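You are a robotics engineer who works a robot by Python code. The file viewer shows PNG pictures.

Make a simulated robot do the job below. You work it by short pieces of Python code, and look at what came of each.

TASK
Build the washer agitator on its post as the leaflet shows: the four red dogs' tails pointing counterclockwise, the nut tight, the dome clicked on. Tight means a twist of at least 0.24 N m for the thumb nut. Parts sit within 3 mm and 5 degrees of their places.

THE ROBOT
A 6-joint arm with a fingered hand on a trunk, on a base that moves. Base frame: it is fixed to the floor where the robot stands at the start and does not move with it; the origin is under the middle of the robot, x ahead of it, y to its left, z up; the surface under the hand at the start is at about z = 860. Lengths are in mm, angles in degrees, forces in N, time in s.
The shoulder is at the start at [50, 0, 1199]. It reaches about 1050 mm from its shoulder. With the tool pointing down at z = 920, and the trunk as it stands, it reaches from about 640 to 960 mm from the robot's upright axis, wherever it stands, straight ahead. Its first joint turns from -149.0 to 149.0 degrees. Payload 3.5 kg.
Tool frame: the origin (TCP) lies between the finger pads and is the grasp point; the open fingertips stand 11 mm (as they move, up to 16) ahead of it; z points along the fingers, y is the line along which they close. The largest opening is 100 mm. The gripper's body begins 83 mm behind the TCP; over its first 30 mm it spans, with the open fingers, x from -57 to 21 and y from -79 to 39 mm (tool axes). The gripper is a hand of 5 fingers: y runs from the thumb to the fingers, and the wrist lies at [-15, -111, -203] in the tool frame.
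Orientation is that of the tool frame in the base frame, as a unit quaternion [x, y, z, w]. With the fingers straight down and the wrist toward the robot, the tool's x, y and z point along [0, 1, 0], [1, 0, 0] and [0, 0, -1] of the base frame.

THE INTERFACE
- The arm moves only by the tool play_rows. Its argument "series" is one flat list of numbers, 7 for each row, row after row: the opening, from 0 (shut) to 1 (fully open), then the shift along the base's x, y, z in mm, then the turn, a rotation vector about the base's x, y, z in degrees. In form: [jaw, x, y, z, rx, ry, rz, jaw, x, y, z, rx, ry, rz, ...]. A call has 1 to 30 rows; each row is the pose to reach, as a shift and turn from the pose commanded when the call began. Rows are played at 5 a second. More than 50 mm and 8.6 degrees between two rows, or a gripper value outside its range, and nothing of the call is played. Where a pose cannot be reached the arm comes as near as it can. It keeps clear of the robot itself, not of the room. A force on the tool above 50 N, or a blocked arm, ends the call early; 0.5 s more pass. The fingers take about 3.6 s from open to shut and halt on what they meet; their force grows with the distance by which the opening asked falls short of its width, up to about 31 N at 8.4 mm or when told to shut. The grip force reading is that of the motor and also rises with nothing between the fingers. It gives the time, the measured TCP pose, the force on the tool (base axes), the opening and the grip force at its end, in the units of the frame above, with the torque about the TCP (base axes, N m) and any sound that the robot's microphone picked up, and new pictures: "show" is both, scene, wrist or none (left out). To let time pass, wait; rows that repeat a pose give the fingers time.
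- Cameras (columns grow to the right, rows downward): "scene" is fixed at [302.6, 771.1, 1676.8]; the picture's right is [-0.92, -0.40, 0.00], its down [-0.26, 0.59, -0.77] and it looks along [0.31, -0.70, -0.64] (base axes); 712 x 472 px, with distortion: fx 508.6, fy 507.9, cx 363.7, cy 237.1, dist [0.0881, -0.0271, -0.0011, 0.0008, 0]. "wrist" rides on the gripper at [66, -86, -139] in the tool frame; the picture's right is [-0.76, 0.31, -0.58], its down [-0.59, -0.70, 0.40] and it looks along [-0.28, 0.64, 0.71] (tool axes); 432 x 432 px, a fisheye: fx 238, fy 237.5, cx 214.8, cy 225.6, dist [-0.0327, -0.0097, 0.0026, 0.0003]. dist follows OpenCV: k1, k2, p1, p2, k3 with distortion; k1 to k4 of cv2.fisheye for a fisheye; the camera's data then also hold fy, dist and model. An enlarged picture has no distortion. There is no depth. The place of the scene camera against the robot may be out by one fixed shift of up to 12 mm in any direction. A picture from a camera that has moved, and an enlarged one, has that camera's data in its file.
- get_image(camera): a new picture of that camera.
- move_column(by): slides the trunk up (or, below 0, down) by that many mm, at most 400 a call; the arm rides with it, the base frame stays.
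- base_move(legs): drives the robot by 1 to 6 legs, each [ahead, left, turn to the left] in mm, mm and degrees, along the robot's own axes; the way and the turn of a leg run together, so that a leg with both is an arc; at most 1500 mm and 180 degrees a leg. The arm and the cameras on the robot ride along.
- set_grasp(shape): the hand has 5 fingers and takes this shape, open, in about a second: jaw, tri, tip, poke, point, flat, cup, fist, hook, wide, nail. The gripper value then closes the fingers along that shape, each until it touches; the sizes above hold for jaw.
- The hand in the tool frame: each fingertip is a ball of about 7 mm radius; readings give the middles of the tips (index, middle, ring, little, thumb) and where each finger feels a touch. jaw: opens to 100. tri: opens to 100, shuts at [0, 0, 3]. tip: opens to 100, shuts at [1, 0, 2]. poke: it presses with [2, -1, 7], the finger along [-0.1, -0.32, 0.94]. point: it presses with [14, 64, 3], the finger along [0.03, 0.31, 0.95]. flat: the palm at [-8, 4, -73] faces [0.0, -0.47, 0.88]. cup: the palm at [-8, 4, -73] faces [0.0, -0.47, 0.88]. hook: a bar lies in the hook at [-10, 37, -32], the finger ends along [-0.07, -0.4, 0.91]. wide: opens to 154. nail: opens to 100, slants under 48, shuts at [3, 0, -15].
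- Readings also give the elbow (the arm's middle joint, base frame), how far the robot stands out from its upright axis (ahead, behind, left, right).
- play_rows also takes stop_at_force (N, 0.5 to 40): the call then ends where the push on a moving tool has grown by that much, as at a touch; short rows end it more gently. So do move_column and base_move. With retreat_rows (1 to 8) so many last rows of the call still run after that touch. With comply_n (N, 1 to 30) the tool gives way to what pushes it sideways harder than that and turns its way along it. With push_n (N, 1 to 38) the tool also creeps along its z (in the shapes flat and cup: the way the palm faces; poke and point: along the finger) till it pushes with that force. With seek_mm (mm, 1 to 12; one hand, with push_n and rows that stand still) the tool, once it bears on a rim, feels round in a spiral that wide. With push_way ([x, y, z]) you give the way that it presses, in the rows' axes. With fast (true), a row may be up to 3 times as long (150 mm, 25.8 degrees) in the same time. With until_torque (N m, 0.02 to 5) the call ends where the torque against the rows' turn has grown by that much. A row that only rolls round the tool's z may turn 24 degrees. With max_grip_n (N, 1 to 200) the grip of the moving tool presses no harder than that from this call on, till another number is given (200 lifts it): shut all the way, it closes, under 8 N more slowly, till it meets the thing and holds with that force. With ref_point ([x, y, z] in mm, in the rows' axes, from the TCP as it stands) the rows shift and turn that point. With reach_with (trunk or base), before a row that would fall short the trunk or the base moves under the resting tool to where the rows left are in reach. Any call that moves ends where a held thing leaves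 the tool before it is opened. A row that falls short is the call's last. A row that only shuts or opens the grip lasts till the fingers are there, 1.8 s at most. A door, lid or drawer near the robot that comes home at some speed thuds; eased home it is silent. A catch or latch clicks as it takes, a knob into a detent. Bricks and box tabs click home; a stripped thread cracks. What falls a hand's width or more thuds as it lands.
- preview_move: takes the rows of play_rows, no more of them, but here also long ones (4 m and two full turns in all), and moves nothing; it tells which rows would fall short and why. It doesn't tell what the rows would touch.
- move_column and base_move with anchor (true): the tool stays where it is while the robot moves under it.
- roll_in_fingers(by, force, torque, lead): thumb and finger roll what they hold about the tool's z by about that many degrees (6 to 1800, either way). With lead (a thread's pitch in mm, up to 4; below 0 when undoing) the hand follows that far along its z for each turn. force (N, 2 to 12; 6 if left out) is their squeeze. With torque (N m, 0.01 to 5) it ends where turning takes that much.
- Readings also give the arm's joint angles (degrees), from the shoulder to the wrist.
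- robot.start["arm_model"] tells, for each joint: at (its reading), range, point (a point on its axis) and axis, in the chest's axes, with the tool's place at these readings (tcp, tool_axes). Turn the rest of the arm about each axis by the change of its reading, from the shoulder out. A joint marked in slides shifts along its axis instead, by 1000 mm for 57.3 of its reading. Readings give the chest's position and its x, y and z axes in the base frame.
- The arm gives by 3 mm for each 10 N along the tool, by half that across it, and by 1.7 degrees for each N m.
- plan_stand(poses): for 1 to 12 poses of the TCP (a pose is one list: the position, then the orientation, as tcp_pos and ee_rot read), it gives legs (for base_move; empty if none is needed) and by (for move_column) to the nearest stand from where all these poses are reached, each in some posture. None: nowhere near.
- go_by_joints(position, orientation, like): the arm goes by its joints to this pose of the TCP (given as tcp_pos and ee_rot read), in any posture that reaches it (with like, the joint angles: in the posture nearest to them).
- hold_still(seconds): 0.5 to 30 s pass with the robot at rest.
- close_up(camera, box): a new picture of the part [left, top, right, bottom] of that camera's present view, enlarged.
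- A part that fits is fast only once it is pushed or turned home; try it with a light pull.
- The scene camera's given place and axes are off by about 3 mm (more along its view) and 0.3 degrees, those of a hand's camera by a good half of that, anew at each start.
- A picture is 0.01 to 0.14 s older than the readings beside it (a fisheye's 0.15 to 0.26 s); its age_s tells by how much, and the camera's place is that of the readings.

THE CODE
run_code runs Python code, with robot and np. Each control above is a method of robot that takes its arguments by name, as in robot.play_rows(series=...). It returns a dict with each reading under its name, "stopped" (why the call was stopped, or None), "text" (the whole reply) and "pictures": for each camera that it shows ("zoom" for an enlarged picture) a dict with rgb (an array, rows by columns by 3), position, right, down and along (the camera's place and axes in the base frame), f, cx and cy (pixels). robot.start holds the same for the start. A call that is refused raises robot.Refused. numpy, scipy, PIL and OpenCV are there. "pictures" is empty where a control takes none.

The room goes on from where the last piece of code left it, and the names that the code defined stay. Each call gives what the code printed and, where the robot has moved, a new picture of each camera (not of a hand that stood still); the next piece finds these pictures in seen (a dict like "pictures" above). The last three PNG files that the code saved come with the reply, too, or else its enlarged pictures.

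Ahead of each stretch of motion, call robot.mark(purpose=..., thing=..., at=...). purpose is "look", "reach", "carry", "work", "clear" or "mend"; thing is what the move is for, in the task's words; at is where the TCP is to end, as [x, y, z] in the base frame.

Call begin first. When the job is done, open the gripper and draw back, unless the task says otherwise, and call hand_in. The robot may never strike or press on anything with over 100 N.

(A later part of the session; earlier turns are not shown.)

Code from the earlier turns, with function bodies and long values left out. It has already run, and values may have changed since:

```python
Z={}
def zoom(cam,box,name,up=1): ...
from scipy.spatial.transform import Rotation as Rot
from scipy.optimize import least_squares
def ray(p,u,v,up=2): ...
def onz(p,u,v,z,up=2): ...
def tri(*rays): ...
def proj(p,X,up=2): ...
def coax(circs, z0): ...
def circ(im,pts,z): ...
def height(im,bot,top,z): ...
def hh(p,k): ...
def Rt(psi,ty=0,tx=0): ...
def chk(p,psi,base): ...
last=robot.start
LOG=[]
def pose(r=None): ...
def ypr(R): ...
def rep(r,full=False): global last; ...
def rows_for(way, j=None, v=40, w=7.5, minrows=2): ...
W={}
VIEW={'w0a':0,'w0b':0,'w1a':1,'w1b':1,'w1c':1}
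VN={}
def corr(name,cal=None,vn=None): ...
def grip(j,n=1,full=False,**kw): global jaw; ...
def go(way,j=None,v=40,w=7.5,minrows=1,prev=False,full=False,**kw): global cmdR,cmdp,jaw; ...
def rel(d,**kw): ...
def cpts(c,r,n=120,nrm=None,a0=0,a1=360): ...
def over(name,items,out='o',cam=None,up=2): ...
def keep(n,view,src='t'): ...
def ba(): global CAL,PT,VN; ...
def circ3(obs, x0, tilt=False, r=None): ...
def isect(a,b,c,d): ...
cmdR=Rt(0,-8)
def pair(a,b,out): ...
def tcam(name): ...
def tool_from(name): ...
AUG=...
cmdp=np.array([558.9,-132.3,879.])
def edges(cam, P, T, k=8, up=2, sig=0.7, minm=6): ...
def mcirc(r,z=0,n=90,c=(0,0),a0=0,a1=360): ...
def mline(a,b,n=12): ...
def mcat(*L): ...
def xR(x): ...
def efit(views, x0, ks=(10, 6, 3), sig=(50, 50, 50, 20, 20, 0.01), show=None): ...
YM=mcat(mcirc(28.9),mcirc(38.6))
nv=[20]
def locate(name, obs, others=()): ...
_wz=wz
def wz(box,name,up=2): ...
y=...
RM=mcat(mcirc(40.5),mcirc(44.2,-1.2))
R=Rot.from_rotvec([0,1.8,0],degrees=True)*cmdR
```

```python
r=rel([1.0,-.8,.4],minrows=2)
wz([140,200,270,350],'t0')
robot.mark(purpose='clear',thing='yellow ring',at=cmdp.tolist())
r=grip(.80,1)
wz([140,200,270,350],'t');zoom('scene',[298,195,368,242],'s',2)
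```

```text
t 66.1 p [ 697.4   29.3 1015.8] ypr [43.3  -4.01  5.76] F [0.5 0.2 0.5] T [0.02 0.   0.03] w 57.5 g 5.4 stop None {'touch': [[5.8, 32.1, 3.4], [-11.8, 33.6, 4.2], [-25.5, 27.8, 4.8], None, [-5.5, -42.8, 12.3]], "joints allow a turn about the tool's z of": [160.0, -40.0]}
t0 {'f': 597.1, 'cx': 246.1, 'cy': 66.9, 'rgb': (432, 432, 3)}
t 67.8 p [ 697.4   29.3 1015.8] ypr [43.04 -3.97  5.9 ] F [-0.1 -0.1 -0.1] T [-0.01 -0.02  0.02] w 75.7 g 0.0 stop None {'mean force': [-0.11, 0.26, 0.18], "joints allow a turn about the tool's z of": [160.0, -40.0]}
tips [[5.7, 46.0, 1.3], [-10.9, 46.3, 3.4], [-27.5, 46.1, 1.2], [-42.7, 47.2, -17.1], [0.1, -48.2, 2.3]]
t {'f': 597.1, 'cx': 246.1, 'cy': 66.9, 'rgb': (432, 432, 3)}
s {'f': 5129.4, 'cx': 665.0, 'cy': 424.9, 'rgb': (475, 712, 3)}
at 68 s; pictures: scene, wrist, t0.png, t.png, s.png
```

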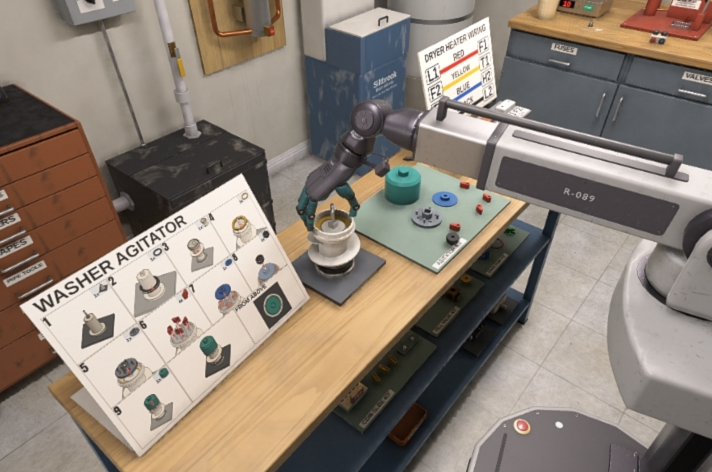

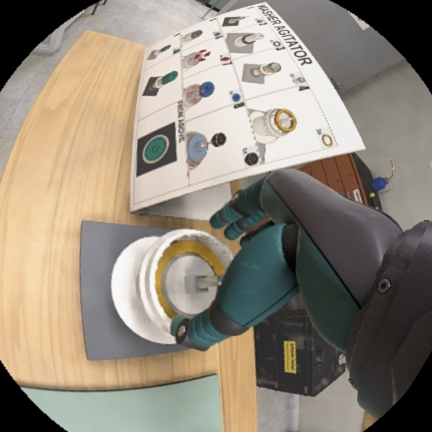

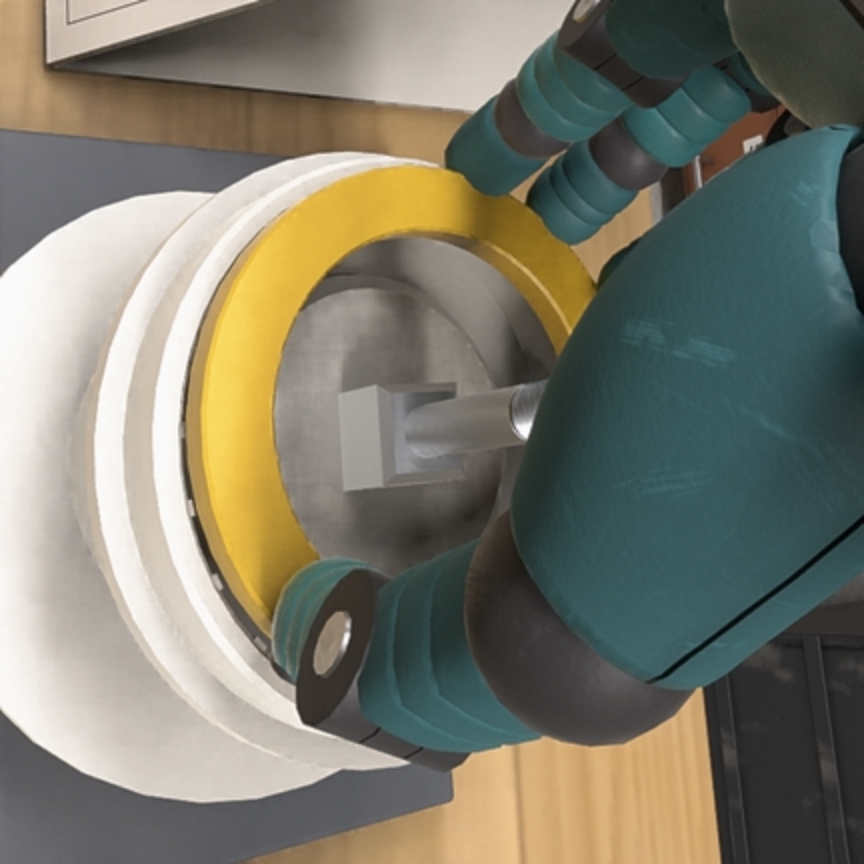

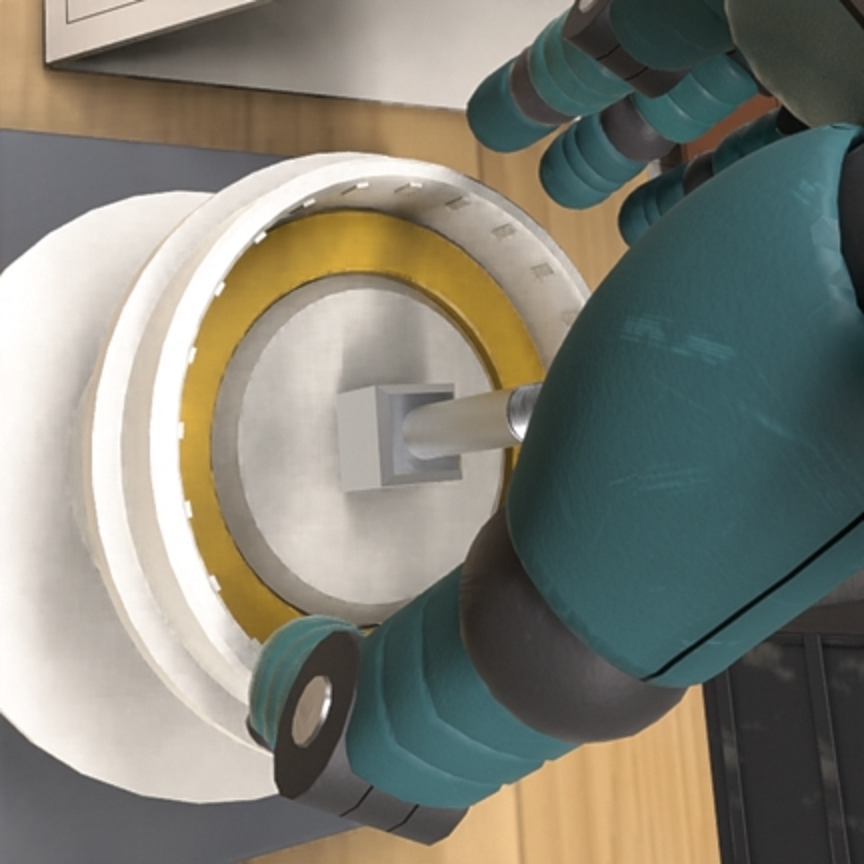

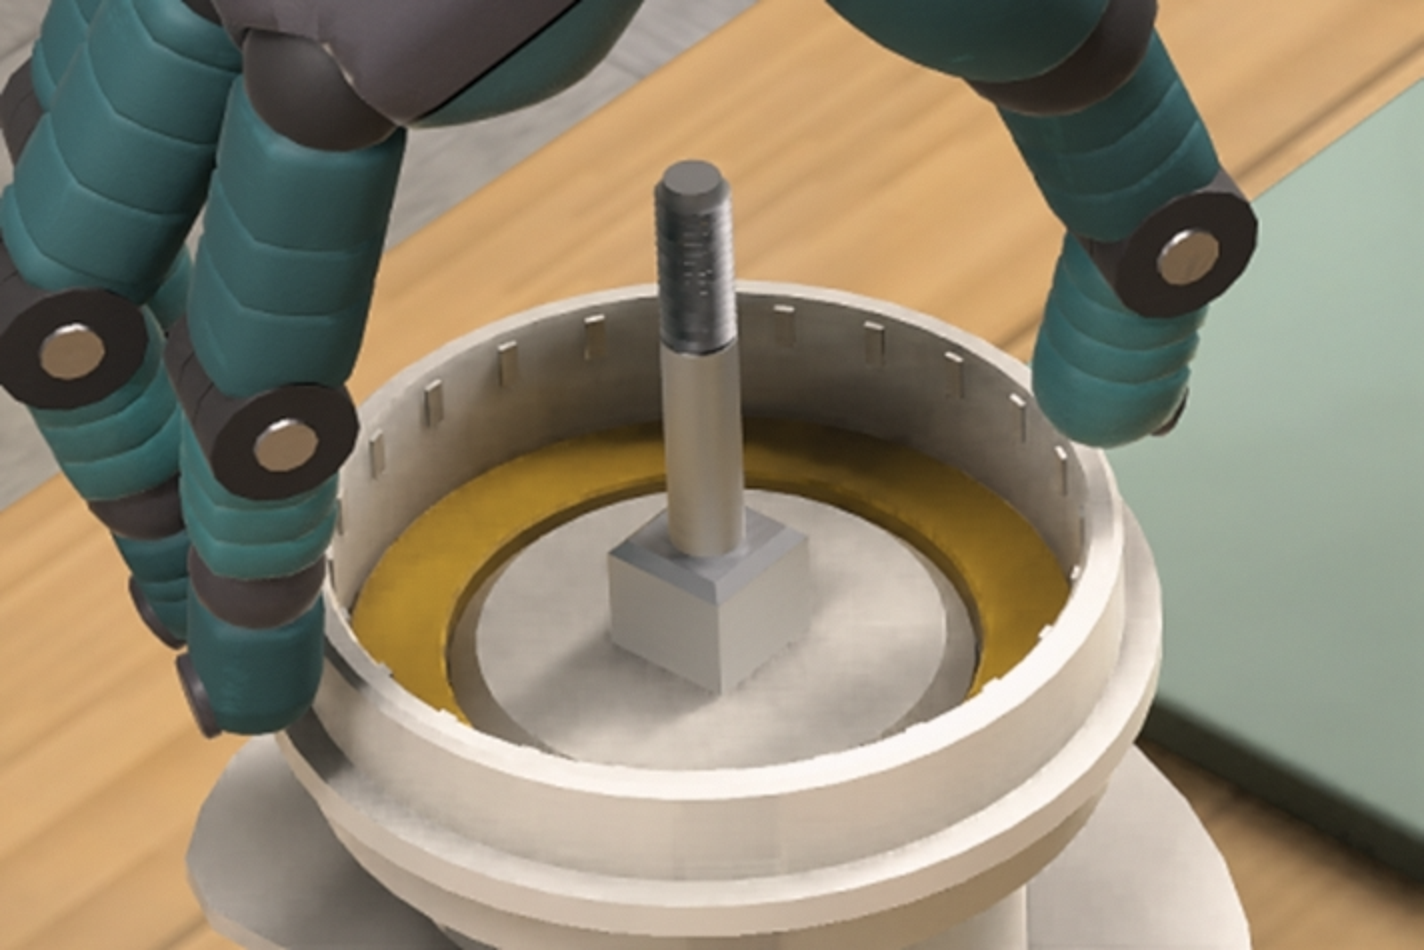

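```python
locate('t',[('t',PT[k],q) for k,q in dict(sq0=(373,386),sq2=(380,488),sq0b=(335,394),sq1=(453,383),sq3=(461,479)).items()])
x=efit([('t',YM),('s',YM)],[698.8,20.5,986,0,0,0],ks=(14,8,4,3))
Z['w8a']=Z['t'];W['w8a']=W['t'];VIEW['w8a']=VIEW['t']
for n,pts in [('w8a',[(373,386),(380,488),(461,479),(453,383)]),('w3b',[(329,464),(456,619),None,(428,319)]),('w6a',[(436,434),(512,529),None,(502,349)]),('stud0',[(718,583),(815,510),None,(601,527)])]:
    q=[None if p is None else onz(corr(n),*p,998.3) for p in pts]
    print(n,np.degrees(np.arctan2(*(q[0]-q[1])[1::-1]))-90,np.degrees(np.arctan2(*(q[3]-q[0])[1::-1])),np.degrees(np.arctan2(*(q[3]-q[1])[1::-1]))-45)
print([np.degrees(np.arctan2(*(onz(corr('post0'),*p,873.2)-PT['plate'])[1::-1])) for p in [(780,455),(857,922)]])
robot.mark(purpose='clear',thing='yellow ring',at=[670,-15,1075])
r=go([([694,26,1060],Rt(45,-2,2)),([670,-15,1078],Rt(48))],v=28)
robot.mark(purpose='reach',thing='grey cam',at=[561,-232,893])
r=rep(robot.set_grasp(shape='tip'),True);jaw=1
zoom('scene',[290,130,410,210],'s',2)
```

```text
view [ 1.17 -1.08  0.45 -0.   -0.06 -0.05] [ 1.25  1.33 -0.11  0.21 -0.03 -1.59 -0.02 -0.03 -0.88  0.13]
fit [699.52  19.71 984.89  -1.22  -0.16   0.  ] n 171 inl 91
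w8a -12.700761828184227 -12.592166202322536 -12.416556818394426
w3b -13.1842536144419 -11.896875817393925 -12.353841456608912
w6a -14.817587513220928 -12.558244855748526 -13.489616248757361
stud0 -14.105809469554075 -12.424381546881461 -13.492020949590565
[np.float64(-13.25269845784963), np.float64(74.72456822869249)]
t 69.5 p [ 671.2  -16.3 1077.1] ypr [48.06  0.07  0.15] F [ 0.7 -0.3 -0.4] T [ 0.03 -0.02  0.  ] w 75.2 g 0.0 stop None {"joints allow a turn about the tool's z of": [160.0, -10.0]}
t: 70.4
tcp_pos: [671.2, -16.3, 1077.0]
ee_rot: [0.358, 0.934, -0.002, -0.001]
ft_force: [-0.7, -0.9, -0.1]
torque: [0.03, -0.03, -0.01]
width: 99.6
grasp_force: 0.1
shape: tip
fingertips: [[-0.1, 55.2, -0.4], [-8.9, -9.4, -27.8], [-23.7, -16.4, -37.9], [-35.1, -14.6, -40.0], [0.2, -57.9, 3.0]]
joint angles: [11.0, 98.1, 0.0, 5.5, 31.4, -78.9, -59.8]
elbow: [513.1, -90.4, 1266.7]
trunk travel left (down, up): [-694.0, 16.0]
robot x, y, heading: [3.4, -0.9, 0.0]
stands out: [732.0, 313.0, 310.0, 310.0]
chest position: [0.1, 0.9, 1198.7]
chest axes: [[1.0, 0.0, 0.0006], [0.0, 1.0, -0.0005], [-0.0006, 0.0005, 1.0]]
ypr [48.06  0.02  0.25]
s {'f': 3022.5, 'cx': 437.0, 'cy': 634.8, 'rgb': (475, 712, 3)}
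at 70 s; pictures: scene, wrist, s.png
```

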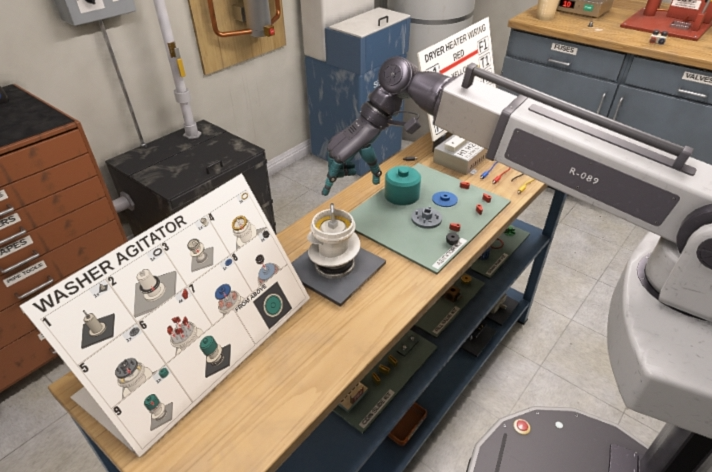

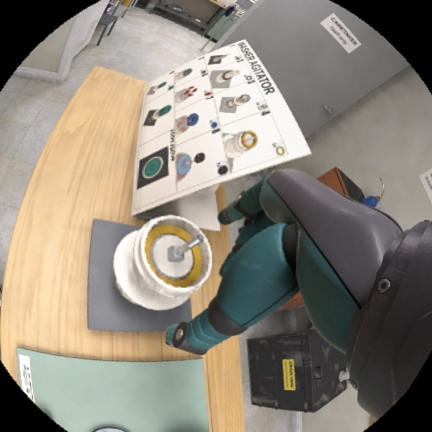

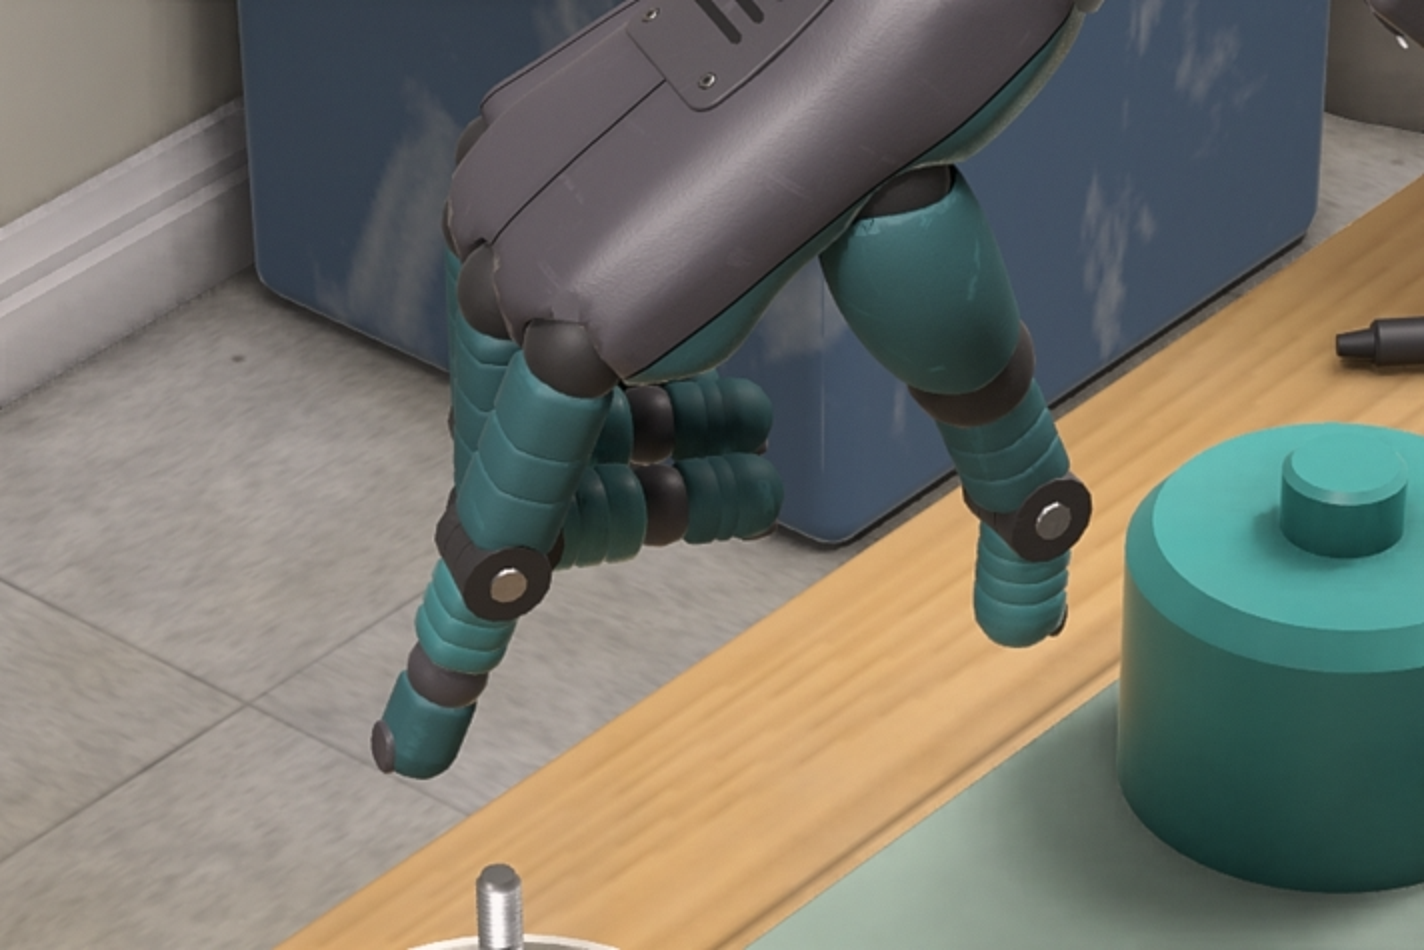

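```python
CAMC=np.mean([PT[k] for k in('h0','h1','h2','h3')],0);print(CAMC)
OFF=np.array([3.2,-2,2.]);PIN=np.array([-1,1,4.])
R=Rt(49.6,12);t=CAMC+[0,0,-4.5]-OFF-R.apply(PIN);print(t)
r=go([([590,-180,1010],Rt(49.6,10)),(t+[0,0,60],R),(t+[0,0,18],R)],.42,v=34)
wz([165,215,255,325],'t');zoom('scene',[395,185,465,232],'s',2);print(r['fingertips'])
```

```text
[ 563.9  -233.21  894.77]
[ 559.94 -231.88  892.39]
t 72.2 p [ 610.1 -142.  1023.5] ypr [49.33  7.5   0.21] F [ 0.1  0.1 -0.3] T [0.04 0.02 0.01] w 39.7 g 0.2 stop None {'out of reach, approached as far as the arm can': "row 6 (row 6: the arm would meet the robot's body; short by 11.0 mm and 1.0 degrees)", "joints allow a turn about the tool's z of": [170.0, 0.0]}
t {'f': 862.1, 'cx': 235.2, 'cy': 38.7, 'rgb': (432, 432, 3)}
s {'f': 5138.0, 'cx': -311.5, 'cy': 526.0, 'rgb': (475, 712, 3)}
[[-0.1, 29.4, 3.5], [-8.7, -12.4, -33.2], [-23.2, -15.4, -41.3], [-34.4, -14.9, -48.3], [-0.1, -30.1, 2.4]]
at 72 s; pictures: scene, wrist, t.png, s.png
```

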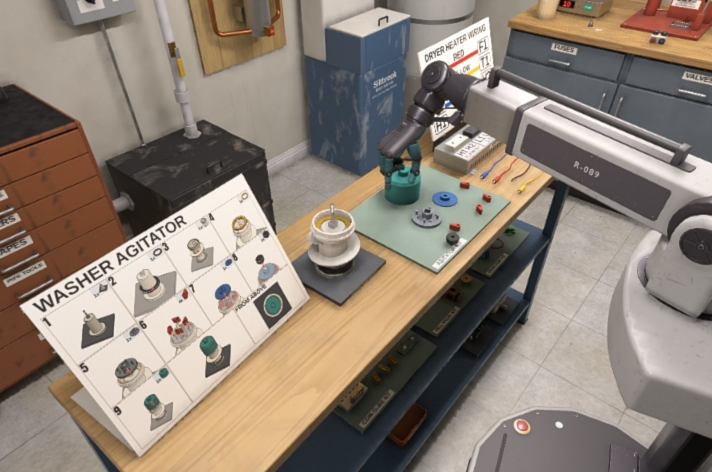

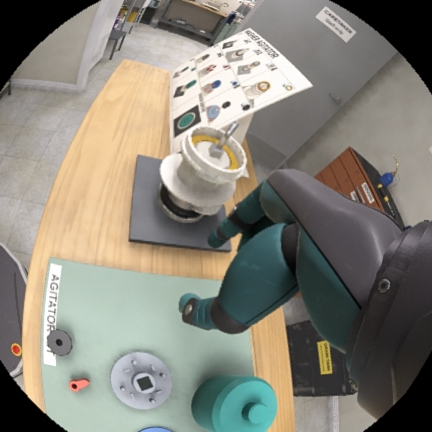

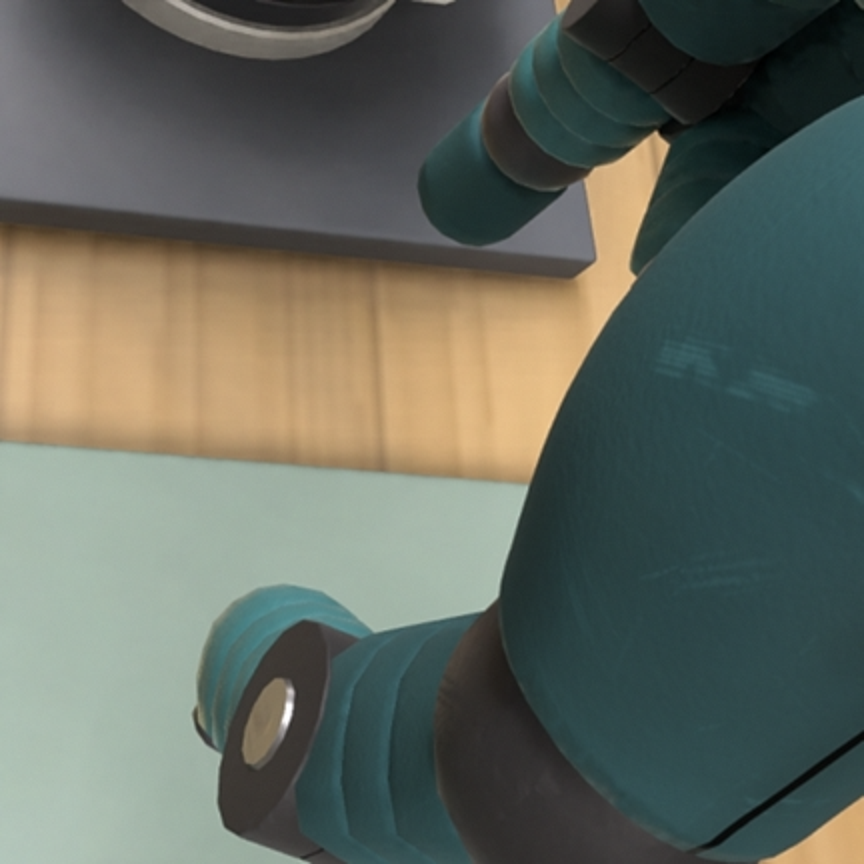

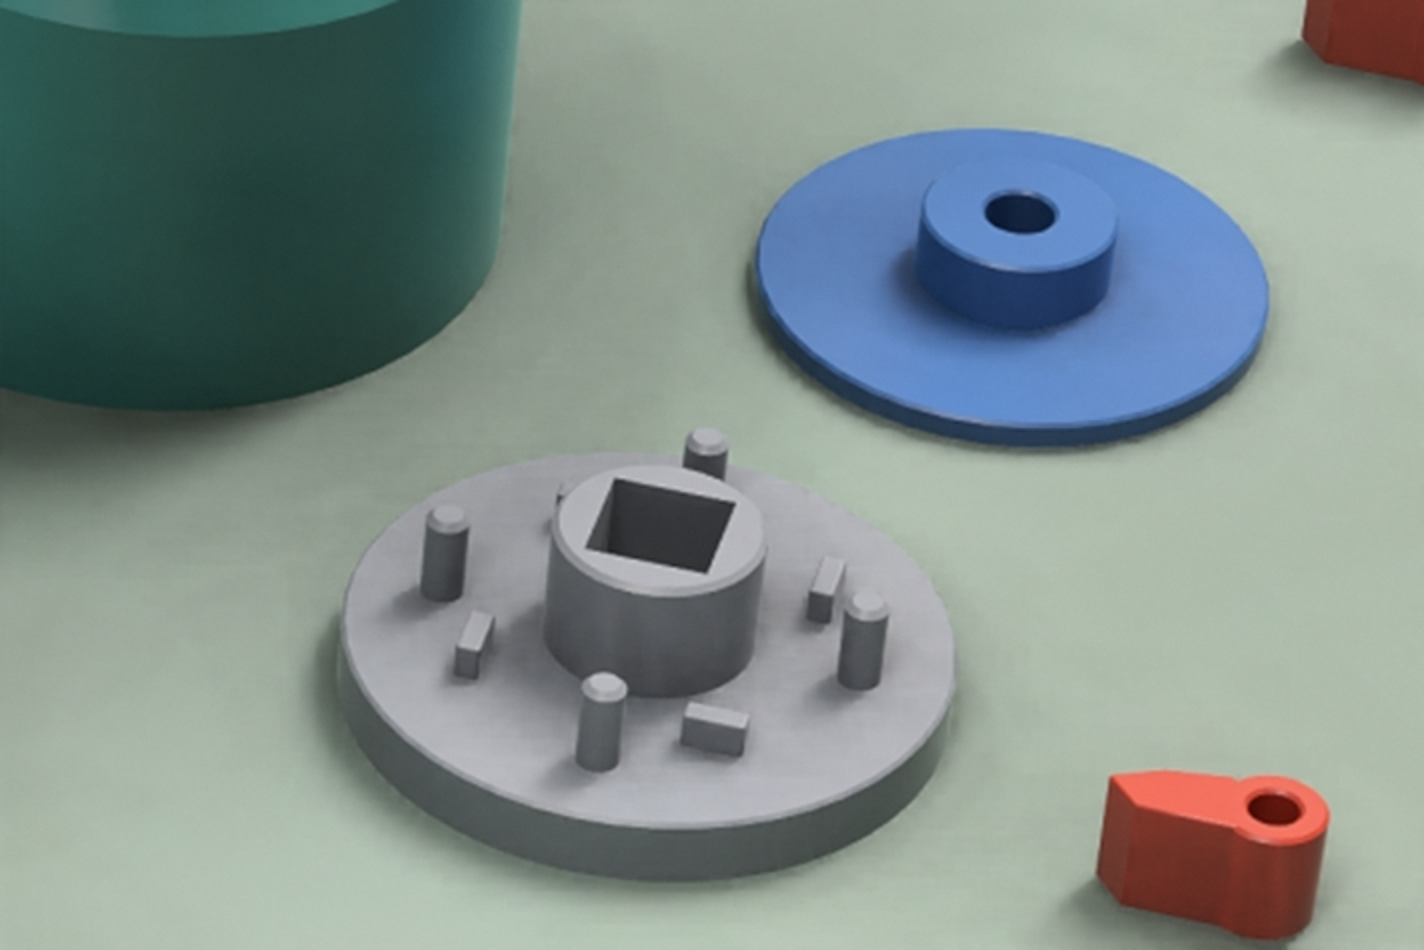

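```python
print(last['text'])
cmdp,cmdR=pose();cmdp=cmdp-[1.3,-.5,.3]
def pv(way,n=None):
    if isinstance(way,tuple):way=[way]
    s=[]
    for p,R_ in way: s+=[jaw,*(np.array(p)-cmdp),*(R_*cmdR.inv()).as_rotvec(degrees=True)]
    tx=robot.preview_move(series=[float(v) for v in s])['text']
    return ' | '.join(l for l in tx.split('\n') if not l.startswith('fingertips'))
R=Rt(49.6,12)
print(pv([(t+[0,0,60],R),(t,R)]))
print(pv([(t+[0,0,60],Rt(45,5)),(t+[0,0,18],R),(t,R)]))
print(pv([(t+[0,0,60],Rt(25,5)),(t,Rt(25,12))]))
for l in LOG: print(l['tcp_pos'],l['joint angles'],l.get("joints allow a turn about the tool's z of"))
```

```text
t: 72.2
tcp_pos: [610.1, -142.0, 1023.5]
ee_rot: [0.347, 0.936, 0.021, -0.062]
ft_force: [0.1, 0.1, -0.3]
torque: [0.04, 0.02, 0.01]
width: 39.7
grasp_force: 0.2
shape: tip
fingertips: [[-0.1, 29.4, 3.5], [-8.7, -12.4, -33.2], [-23.2, -15.4, -41.3], [-34.4, -14.9, -48.3], [-0.1, -30.1, 2.4]]
joint angles: [26.0, 92.5, 0.0, 5.7, 37.3, -89.2, -72.2]
elbow: [480.3, -212.3, 1218.3]
out of reach, approached as far as the arm can: row 6 (row 6: the arm would meet the robot's body; short by 11.0 mm and 1.0 degrees)
joints allow a turn about the tool's z of: [170.0, 0.0]
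trunk travel left (down, up): [-694.0, 16.0]
robot x, y, heading: [3.4, -0.9, 0.0]
stands out: [680.0, 313.0, 310.0, 317.0]
chest position: [-0.0, 0.6, 1198.7]
chest axes: [[1.0, 0.0, 0.0007], [0.0, 1.0, -0.0002], [-0.0007, 0.0002, 1.0]]
would fall short: row 1, 2 (row 1: the arm would meet the robot's body; short by 123.0 mm and 4.0 degrees; another posture of the arm reaches the last pose; with reach_with the robot looks for a place from which the rows are in reach)
every row is in reach
every row is in reach
[628.3, -420.6, 949.6] [40.9, 85.8, 0.0, 8.2, 22.2, -54.2, -51.4] [180.0, -110.0]
[634.8, -411.6, 884.6] [39.9, 79.8, 0.0, 8.6, 23.5, -48.3, -53.3] [200.0, -130.0]
[636.2, -413.3, 879.6] [39.9, 79.4, 0.0, 8.7, 23.6, -48.0, -53.4] [200.0, -120.0]
[636.6, -412.4, 880.7] [39.9, 79.5, 0.0, 8.7, 23.3, -48.2, -53.2] [200.0, -120.0]
[634.8, -412.3, 939.5] [40.0, 84.9, 0.0, 8.2, 22.0, -53.0, -50.9] [180.0, -120.0]
[699.2, 26.3, 1006.0] [-4.3, 91.1, 0.0, 3.4, -11.2, -54.9, 5.2] [120.0, -130.0]
[697.6, 25.5, 979.1] [-4.0, 88.2, 0.0, 3.4, -11.4, -52.0, 5.6] [120.0, -130.0]
[698.0, 24.0, 977.9] [-4.0, 88.2, 0.0, 3.4, -11.4, -52.0, 5.5] [120.0, -130.0]
[683.3, -179.1, 992.9] [17.6, 89.7, 0.0, 4.0, 5.3, -52.3, -22.0] [140.0, -120.0]
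[684.4, -179.0, 973.3] [17.5, 87.7, 0.0, 4.0, 5.4, -50.4, -22.1] [140.0, -120.0]
[683.4, -178.2, 975.3] [17.5, 87.8, 0.0, 4.0, 5.3, -50.6, -22.0] [140.0, -120.0]
[685.0, -179.6, 1000.8] [17.5, 90.6, 0.0, 4.0, 5.2, -53.2, -21.7] [140.0, -120.0]
[697.5, 23.8, 1099.2] [-4.0, 100.9, 0.0, 3.9, -9.9, -64.5, 2.8] [100.0, -60.0]
[696.9, 27.1, 999.9] [-4.2, 90.3, 0.0, 3.3, -11.2, -54.2, 5.2] [120.0, -130.0]
[696.8, 27.2, 999.6] [-4.2, 90.3, 0.0, 3.3, -11.2, -54.1, 5.3] [120.0, -130.0]
[695.2, 24.9, 1030.4] [-4.0, 93.6, 0.0, 3.3, -10.7, -57.3, 4.3] [110.0, -80.0]
[563.4, -132.4, 894.4] [26.0, 78.7, 0.0, 1.6, 37.3, -70.9, -93.1] [10.0, -100.0]
[560.2, -132.2, 886.7] [26.1, 77.7, 0.0, 1.5, 37.5, -70.1, -93.9] [10.0, -100.0]
[559.6, -133.5, 880.2] [26.3, 77.0, 0.0, 1.6, 37.6, -69.6, -94.4] [10.0, -100.0]
[559.2, -132.7, 881.3] [26.1, 77.1, 0.0, 1.6, 37.3, -69.6, -94.2] [10.0, -100.0]
[559.2, -133.4, 902.9] [26.3, 79.5, 0.0, 1.3, 37.1, -71.7, -92.9] [10.0, -100.0]
[559.5, -132.5, 889.3] [26.3, 77.9, 0.0, 1.4, 37.4, -70.5, -93.9] [10.0, -100.0]
[559.5, -132.5, 889.3] [26.3, 78.0, 0.0, 1.4, 37.4, -70.5, -93.8] [10.0, -100.0]
[562.5, -131.4, 919.1] [24.4, 82.1, 0.0, 1.5, 32.4, -73.6, -88.1] [10.0, -90.0]
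[696.9, 25.3, 1020.0] [3.7, 93.3, 0.0, 5.6, 21.6, -68.2, -52.3] [160.0, -80.0]
[696.6, 30.6, 1018.2] [3.2, 93.1, 0.0, 5.9, 21.1, -69.7, -51.2] [160.0, -40.0]
[695.0, 28.8, 1015.0] [3.3, 92.9, 0.0, 5.9, 21.3, -69.4, -51.4] [160.0, -40.0]
[697.4, 29.3, 1015.8] [3.3, 92.9, 0.0, 6.0, 21.2, -69.5, -51.4] [160.0, -40.0]
[697.4, 29.3, 1015.8] [3.3, 92.9, 0.0, 6.0, 21.2, -69.5, -51.3] [160.0, -40.0]
[671.2, -16.3, 1077.1] [11.0, 98.1, 0.0, 5.5, 31.5, -78.9, -59.9] [160.0, -10.0]
[671.2, -16.3, 1077.0] [11.0, 98.1, 0.0, 5.5, 31.4, -78.9, -59.8] None
[610.1, -142.0, 1023.5] [26.0, 92.5, 0.0, 5.7, 37.3, -89.2, -72.2] [170.0, 0.0]
at 72 s; pictures: scene, wrist
```

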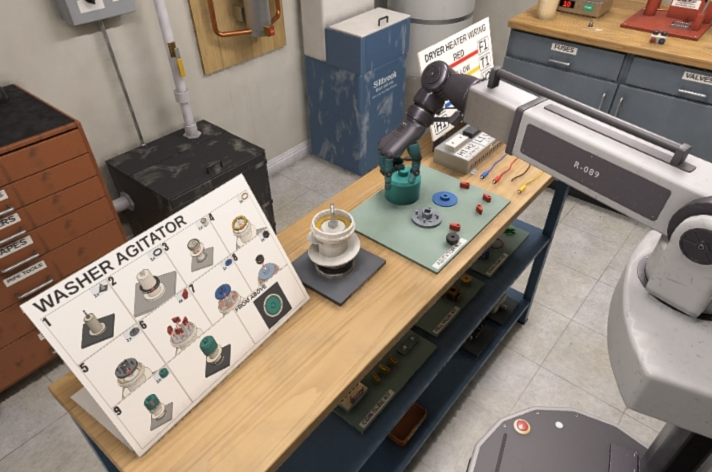

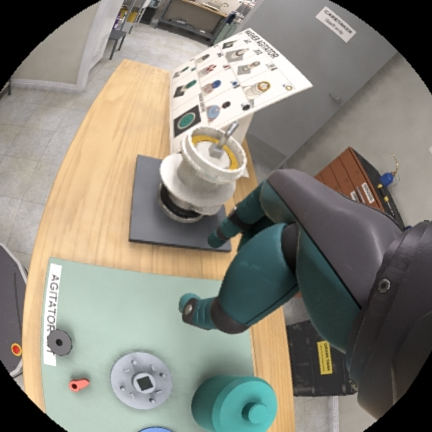

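```python
AM=robot.start['arm_model']
def fk(q):
    p=np.array(AM['tcp'],float);R_=Rot.from_matrix(np.array(AM['tool_axes']).T)
    for i in range(6,-1,-1):
        a=np.array(AM['axis'][i]);d=q[i]-AM['at'][i]
        if AM['slides'][i]: p=p+a*d*1000/57.3
        else:
            Q=Rot.from_rotvec(a*d,degrees=True);o=np.array(AM['point'][i]);p=o+Q.apply(p-o);R_=Q*R_
    return p,R_
def ik(p,R_,base=(0,0)):
    p=np.array(p)-[base[0],base[1],1198.7];psi=ypr(R_)[0];az=np.degrees(np.arctan2(p[1],p[0]))
    def res(x):
        pp,RR=fk(np.r_[x[:2],0,x[2:]]);return np.r_[pp-p,(RR*R_.inv()).as_rotvec()*200]
    return least_squares(res,[-az,85,5,0,-70,-(psi-az)]).x
for p,psi,ty in [([715,0,1015],62,0),([715,0,1015],62,5),([715,0,1050],62,5),([715,0,1015],75,0),([715,0,1015],85,0),([450,-378,885],61,0),([450,-378,885],50,0),([450,-378,885],55,0),([490,-222,885],95,0),([695,22,1085],32,12),([695,22,1085],32,8),([448,-314,885],-150,0)]:
    print(p,psi,ty,ik(p,Rt(psi,ty)),pv([([660,-200,960],Rt(0)),(p,Rt(psi,ty))] if psi>-100 else [([660,-200,960],Rt(0)),([560,-350,960],Rt(-90)),(p,Rt(psi,ty))])[:130])
for base in [(-50,-150),(-70,-200),(-90,-250)]:
    print(base)
    for k,(p,psi,ty) in {'A-':([490,-222,885],-85,-4),'A+':([490,-222,885],95,3),'B-':([448,-314,885],30,-4),'B+':([448,-314,885],-150,3),'C+':([450,-378,885],61,3),'D-':([518,-410,885],-85,-4),'nut':([478,-169,885],30,5),'cam':([560,-232,892],50,10),'blue':([547,-335,885],20,10),'dome':([659,-308,945],20,0),'p62':([715,40,1050],62,3),'p-28':([715,20,1015],-28,0)}.items(): print('  ',k,ik(p,Rt(psi,ty),base))
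```

```text
[715, 0, 1015] 62 0 [  9.64  91.78   8.81  35.45 -80.46 -74.14] every row is in reach
[715, 0, 1015] 62 5 [ 10.13  91.56   9.76  36.71 -84.39 -71.82] every row is in reach
[715, 0, 1050] 62 5 [ 10.14  94.63   9.87  36.57 -86.85 -69.99] every row is in reach
[715, 0, 1015] 75 0 [  9.8   91.72  10.26  36.9  -88.19 -84.85] every row is in reach
[715, 0, 1015] 85 0 [  9.59  91.67  11.37  37.02 -94.03 -92.7 ] every row is in reach
[450, -378, 885] 61 0 [  53.48   79.55    7.53   33.48  -95.75 -115.92] every row is in reach
[450, -378, 885] 50 0 [  54.44   79.21    6.45   35.73  -89.87 -107.97] every row is in reach
[450, -378, 885] 55 0 [  54.04   79.37    6.96   34.8   -92.61 -111.58] every row is in reach
[490, -222, 885] 95 0 [  35.65   79.01    5.77   28.07 -103.42 -130.05] every row is in reach
[695, 22, 1085] 32 12 [  8.46  97.98   6.37  32.21 -76.15 -38.16] every row is in reach
[695, 22, 1085] 32 8 [  7.42  98.44   5.9   29.17 -74.03 -38.74] every row is in reach
[448, -314, 885] -150 0 [ 26.9   78.51   4.31 -30.65 -99.33 123.71] would fall short: row 3 (row 3: joint 5 at its end (1 is at the shoulder); short by 50.0 mm and 108.0 degrees; another posture of 
(-50, -150)
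   A- [ -4.53  77.1    0.68 -37.36 -82.56  95.07]
   A+ [  19.09   78.62    4.89   32.49  -96.89 -114.44]
   B- [ 32.23  75.12  -2.93  36.57 -58.42 -78.57]
   B+ [   9.32   78.27    3.93  -25.36 -105.46  140.82]
   C+ [  39.06   78.24    3.93   35.91  -88.87 -103.25]
   D- [ 16.52  78.24   3.39 -37.84 -70.81  77.65]
   nut [ 14.65  74.64  -3.15  35.41 -54.75 -58.75]
   cam [ 20.85  79.01   5.31  39.03 -77.54 -75.75]
   blue [ 30.59  77.68   3.71  38.02 -64.09 -60.2 ]
   dome [ 20.71  85.17   6.81  27.48 -58.49 -49.66]
   p62 [ -6.58  94.48  12.05  32.41 -75.8  -57.29]
   p-28 [-18.88  91.78   9.34 -28.44 -67.2   52.34]
(-70, -200)
   A- [-10.01  77.76   2.15 -36.54 -86.29  98.96]
   A+ [  13.58   78.73    5.18   34.01  -94.02 -109.83]
   B- [ 24.78  74.91  -3.28  34.66 -54.05 -71.68]
   B+ [   3.85   78.57    4.72  -22.83 -107.93  145.81]
   C+ [ 33.42  77.96   3.18  36.86 -85.37 -98.98]
   D- [ 10.77  78.41   3.82 -38.04 -74.4   82.19]
   nut [  7.34  75.    -2.59  32.76 -51.09 -51.18]
   cam [ 15.39  79.08   5.51  39.01 -74.22 -71.41]
   blue [ 24.79  77.56   3.4   36.94 -60.55 -55.2 ]
   dome [ 15.56  85.2    7.    24.95 -56.25 -44.18]
   p62 [-10.38  94.31  13.61  31.27 -73.67 -54.05]
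   p-28 [-22.33  91.69  11.42 -29.78 -68.8   55.63]
(-90, -250)
   A- [-14.9   78.44   3.85 -35.65 -89.67 102.43]
   A+ [   8.21   78.93    5.75   35.25  -91.19 -105.38]
   B- [ 17.22  74.95  -3.23  31.85 -50.08 -63.92]
   B+ [  -1.3    78.95    5.78  -20.25 -110.14  150.64]
   C+ [ 27.55  77.78   2.72  37.59 -81.75 -94.49]
   D- [  5.24  78.68   4.54 -37.95 -77.96  86.42]
   nut [  0.48  75.55  -1.67  29.42 -48.13 -43.34]
   cam [ 10.04  79.25   5.98  38.7  -71.05 -67.02]
   blue [ 18.93  77.56   3.4   35.41 -57.17 -49.8 ]
   dome [ 10.51  85.27   7.47  22.16 -54.31 -38.53]
   p62 [-13.88  94.15  15.33  30.1  -71.74 -50.99]
   p-28 [-25.42  91.6   13.63 -30.88 -70.28  58.52]
at 72 s; pictures: scene, wrist
```

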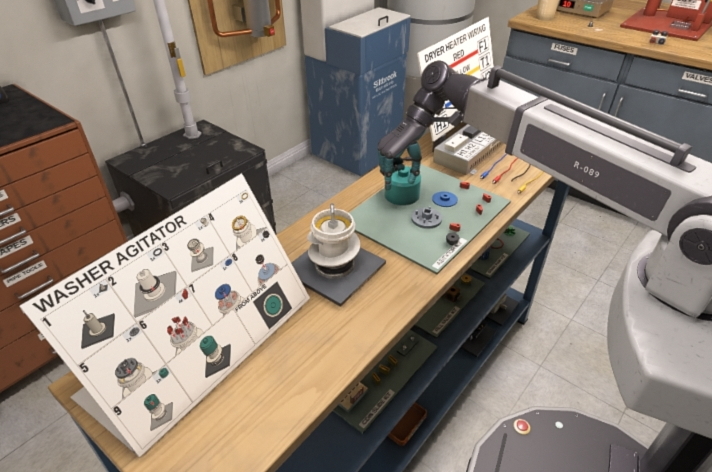

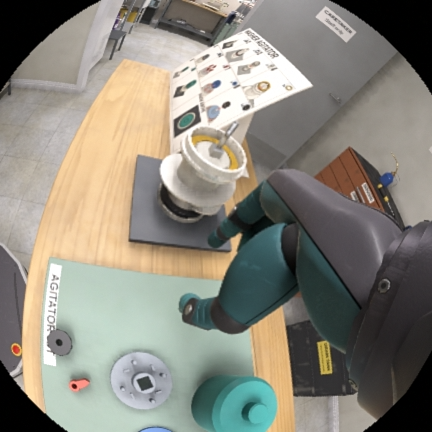

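```python
_go=go
def go(way,j=None,v=40,w=7.5,minrows=1,**kw):
    if isinstance(way,tuple): way=[way]
    Y=rows_for(way,j,v,w,minrows)
    tx=robot.preview_move(series=Y.ravel().tolist())['text']
    if 'every row is in reach' not in tx: raise RuntimeError(tx)
    return _go(way,j,v,w,minrows,**kw)
R=Rt(49.6,10);t=CAMC+[0,0,-4.5]-OFF-R.apply(PIN);print(t)
r=go([(t+[8,12,70],Rt(44,6)),(t+[0,0,18],R)],.40,v=30)
wz([165,215,255,325],'t');zoom('scene',[395,185,465,232],'s',2);print(r['fingertips'])
```

```text
[ 559.83 -231.79  892.38]
t 75.0 p [ 561.  -233.3  912.1] ypr [49.44 10.32 -0.1 ] F [-0.2  0.4 -0.3] T [ 0.01 -0.01  0.  ] w 37.5 g 0.0 stop None {"joints allow a turn about the tool's z of": [200.0, -50.0]}
t {'f': 862.1, 'cx': 235.2, 'cy': 38.7, 'rgb': (432, 432, 3)}
s {'f': 5138.0, 'cx': -311.5, 'cy': 526.0, 'rgb': (475, 712, 3)}
[[-0.4, 27.4, 4.3], [-8.7, -12.4, -33.2], [-23.2, -15.4, -41.3], [-34.4, -14.9, -48.3], [0.4, -28.0, 3.0]]
at 75 s; pictures: scene, wrist, t.png, s.png
```

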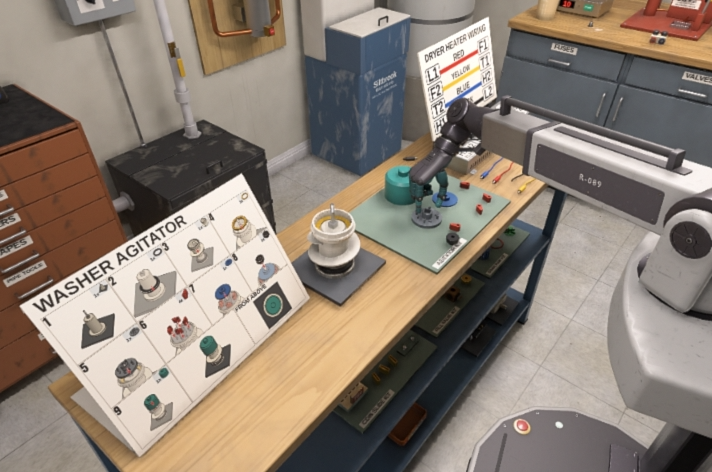

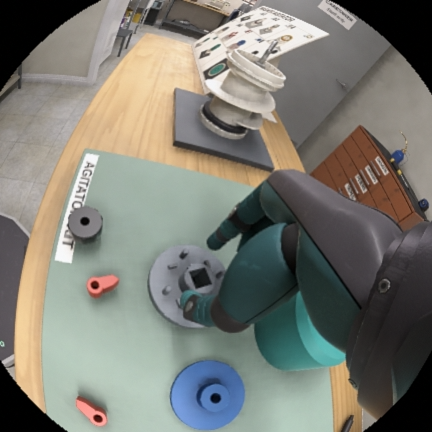

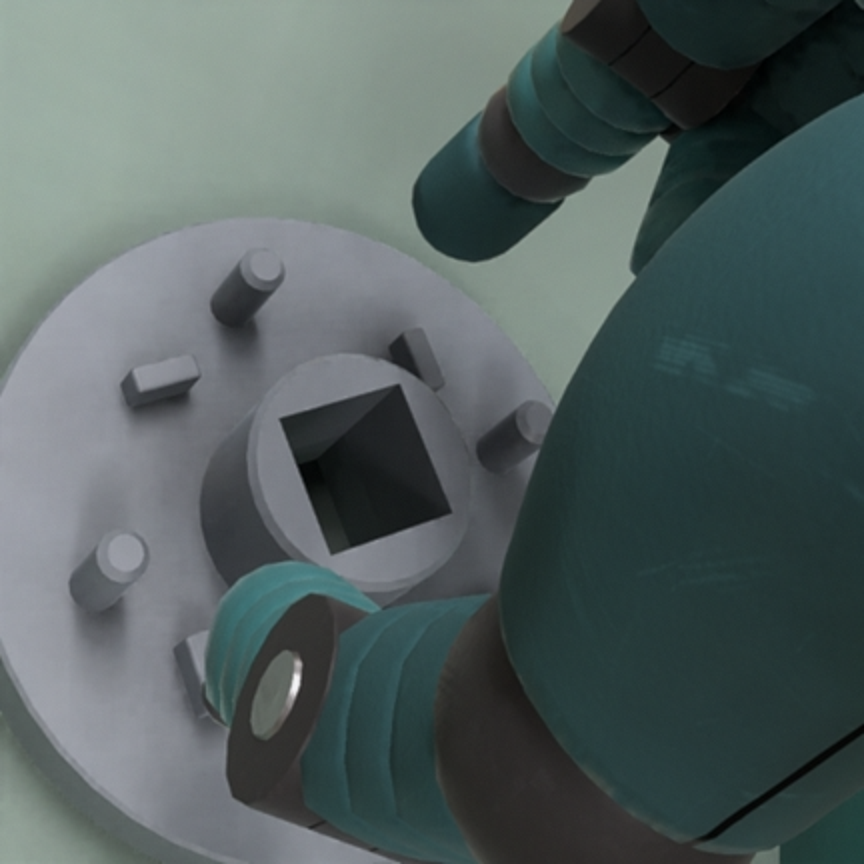

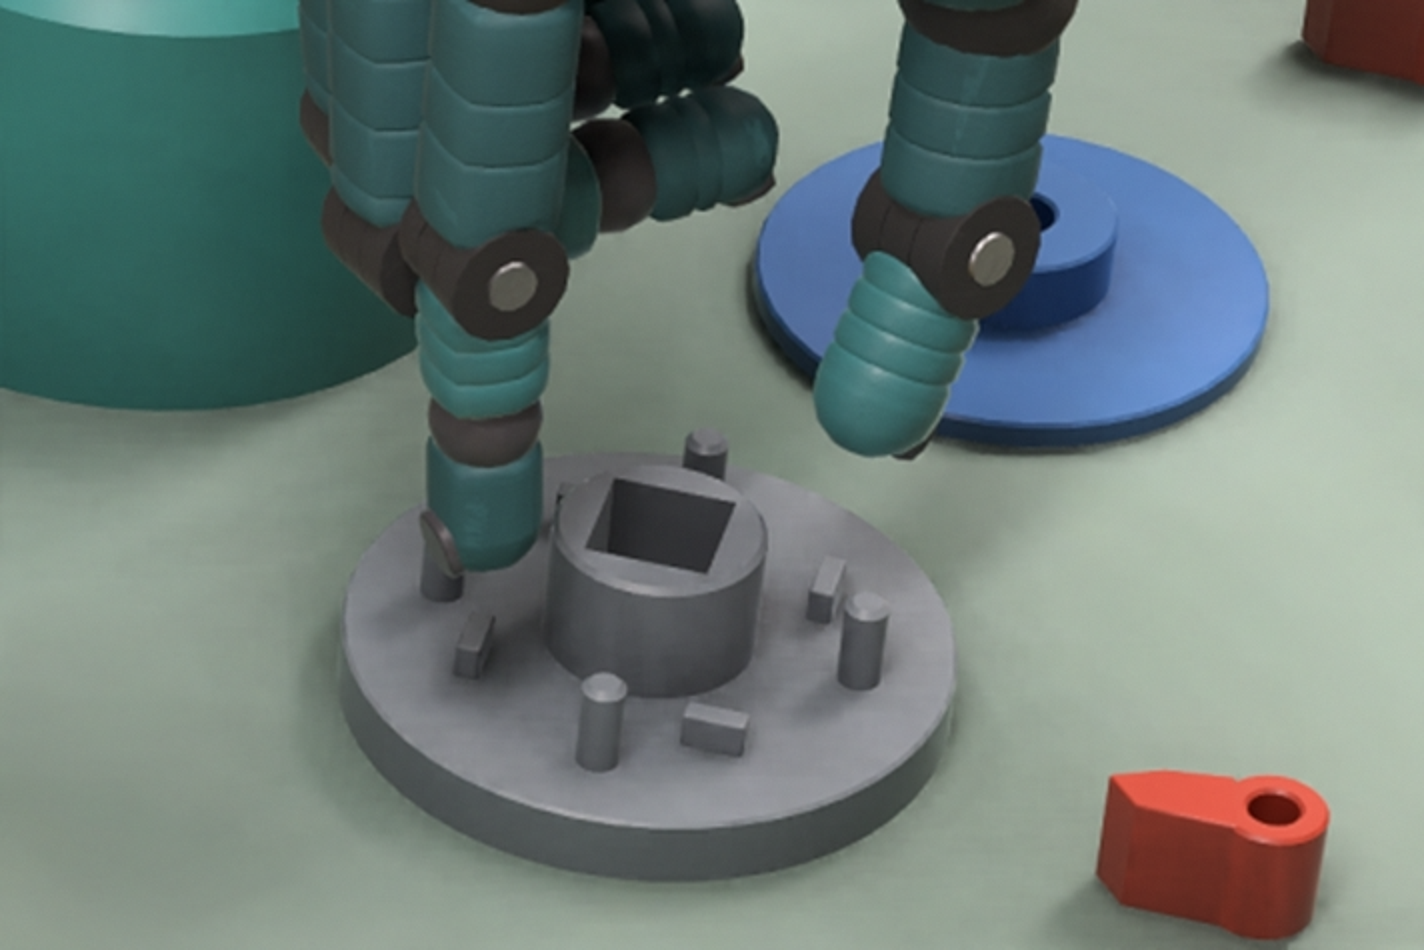

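```python
Z['w9a']=Z['t'];W['w9a']=W['t'];Z['s9']=Z['s']
wz([70,390,115,431],'w9b');wz([195,378,235,418],'w9c');wz([80,265,125,310],'w9d')
o9=dict(h0=(399,383),h3=(279,419),h2=(331,555),h1=(452,513),pin1=(265,266),pin2=(126,551))
locate('w9a',[('w9a',PT[k],q) for k,q in o9.items()],('w9b','w9c','w9d'))
p,R_=tool_from('w9a');print('OFF',p-cmdp,ypr(R_))
I,e=tri(ray(corr('w9a'),473,201),ray(corr('s9'),487,517));print(I,e,R_.inv().apply(I-p))
T,e=tri(ray(corr('w9a'),287,644),ray(corr('s9'),873,398));print(T,e,R_.inv().apply(T-p))
print((I+T)/2,CAMC)
```

```text
w9b {'f': 599.0, 'cx': 735.3, 'cy': -561.7, 'rgb': (432, 432, 3)}
w9c {'f': 1271.6, 'cx': 214.4, 'cy': -970.4, 'rgb': (432, 432, 3)}
w9d {'f': 1531.0, 'cx': 1048.7, 'cy': -249.1, 'rgb': (432, 432, 3)}
view [ 0.67 -1.45  0.84 -0.12 -0.11  0.19] [ 0.86 -0.42  0.22 -1.73 -0.38  0.24 -0.21 -2.69 -0.26  1.25 -0.05  3.27]
OFF [ 2.81 -2.73  3.78] [49.41 10.35  0.13]
[ 579.59 -209.4   907.99] [array([-0.24,  0.04, -0.14]), array([ 0.24, -0.04,  0.14])] [ 2.32 30.12  6.63]
[ 543.27 -251.35  908.67] [array([-0.03,  0.  , -0.01]), array([ 0.03, -0.  ,  0.01])] [  2.7  -25.38   6.14]
[ 561.43 -230.37  908.33] [ 563.9  -233.21  894.77]
at 75 s; pictures: w9b.png, w9c.png, w9d.png
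```

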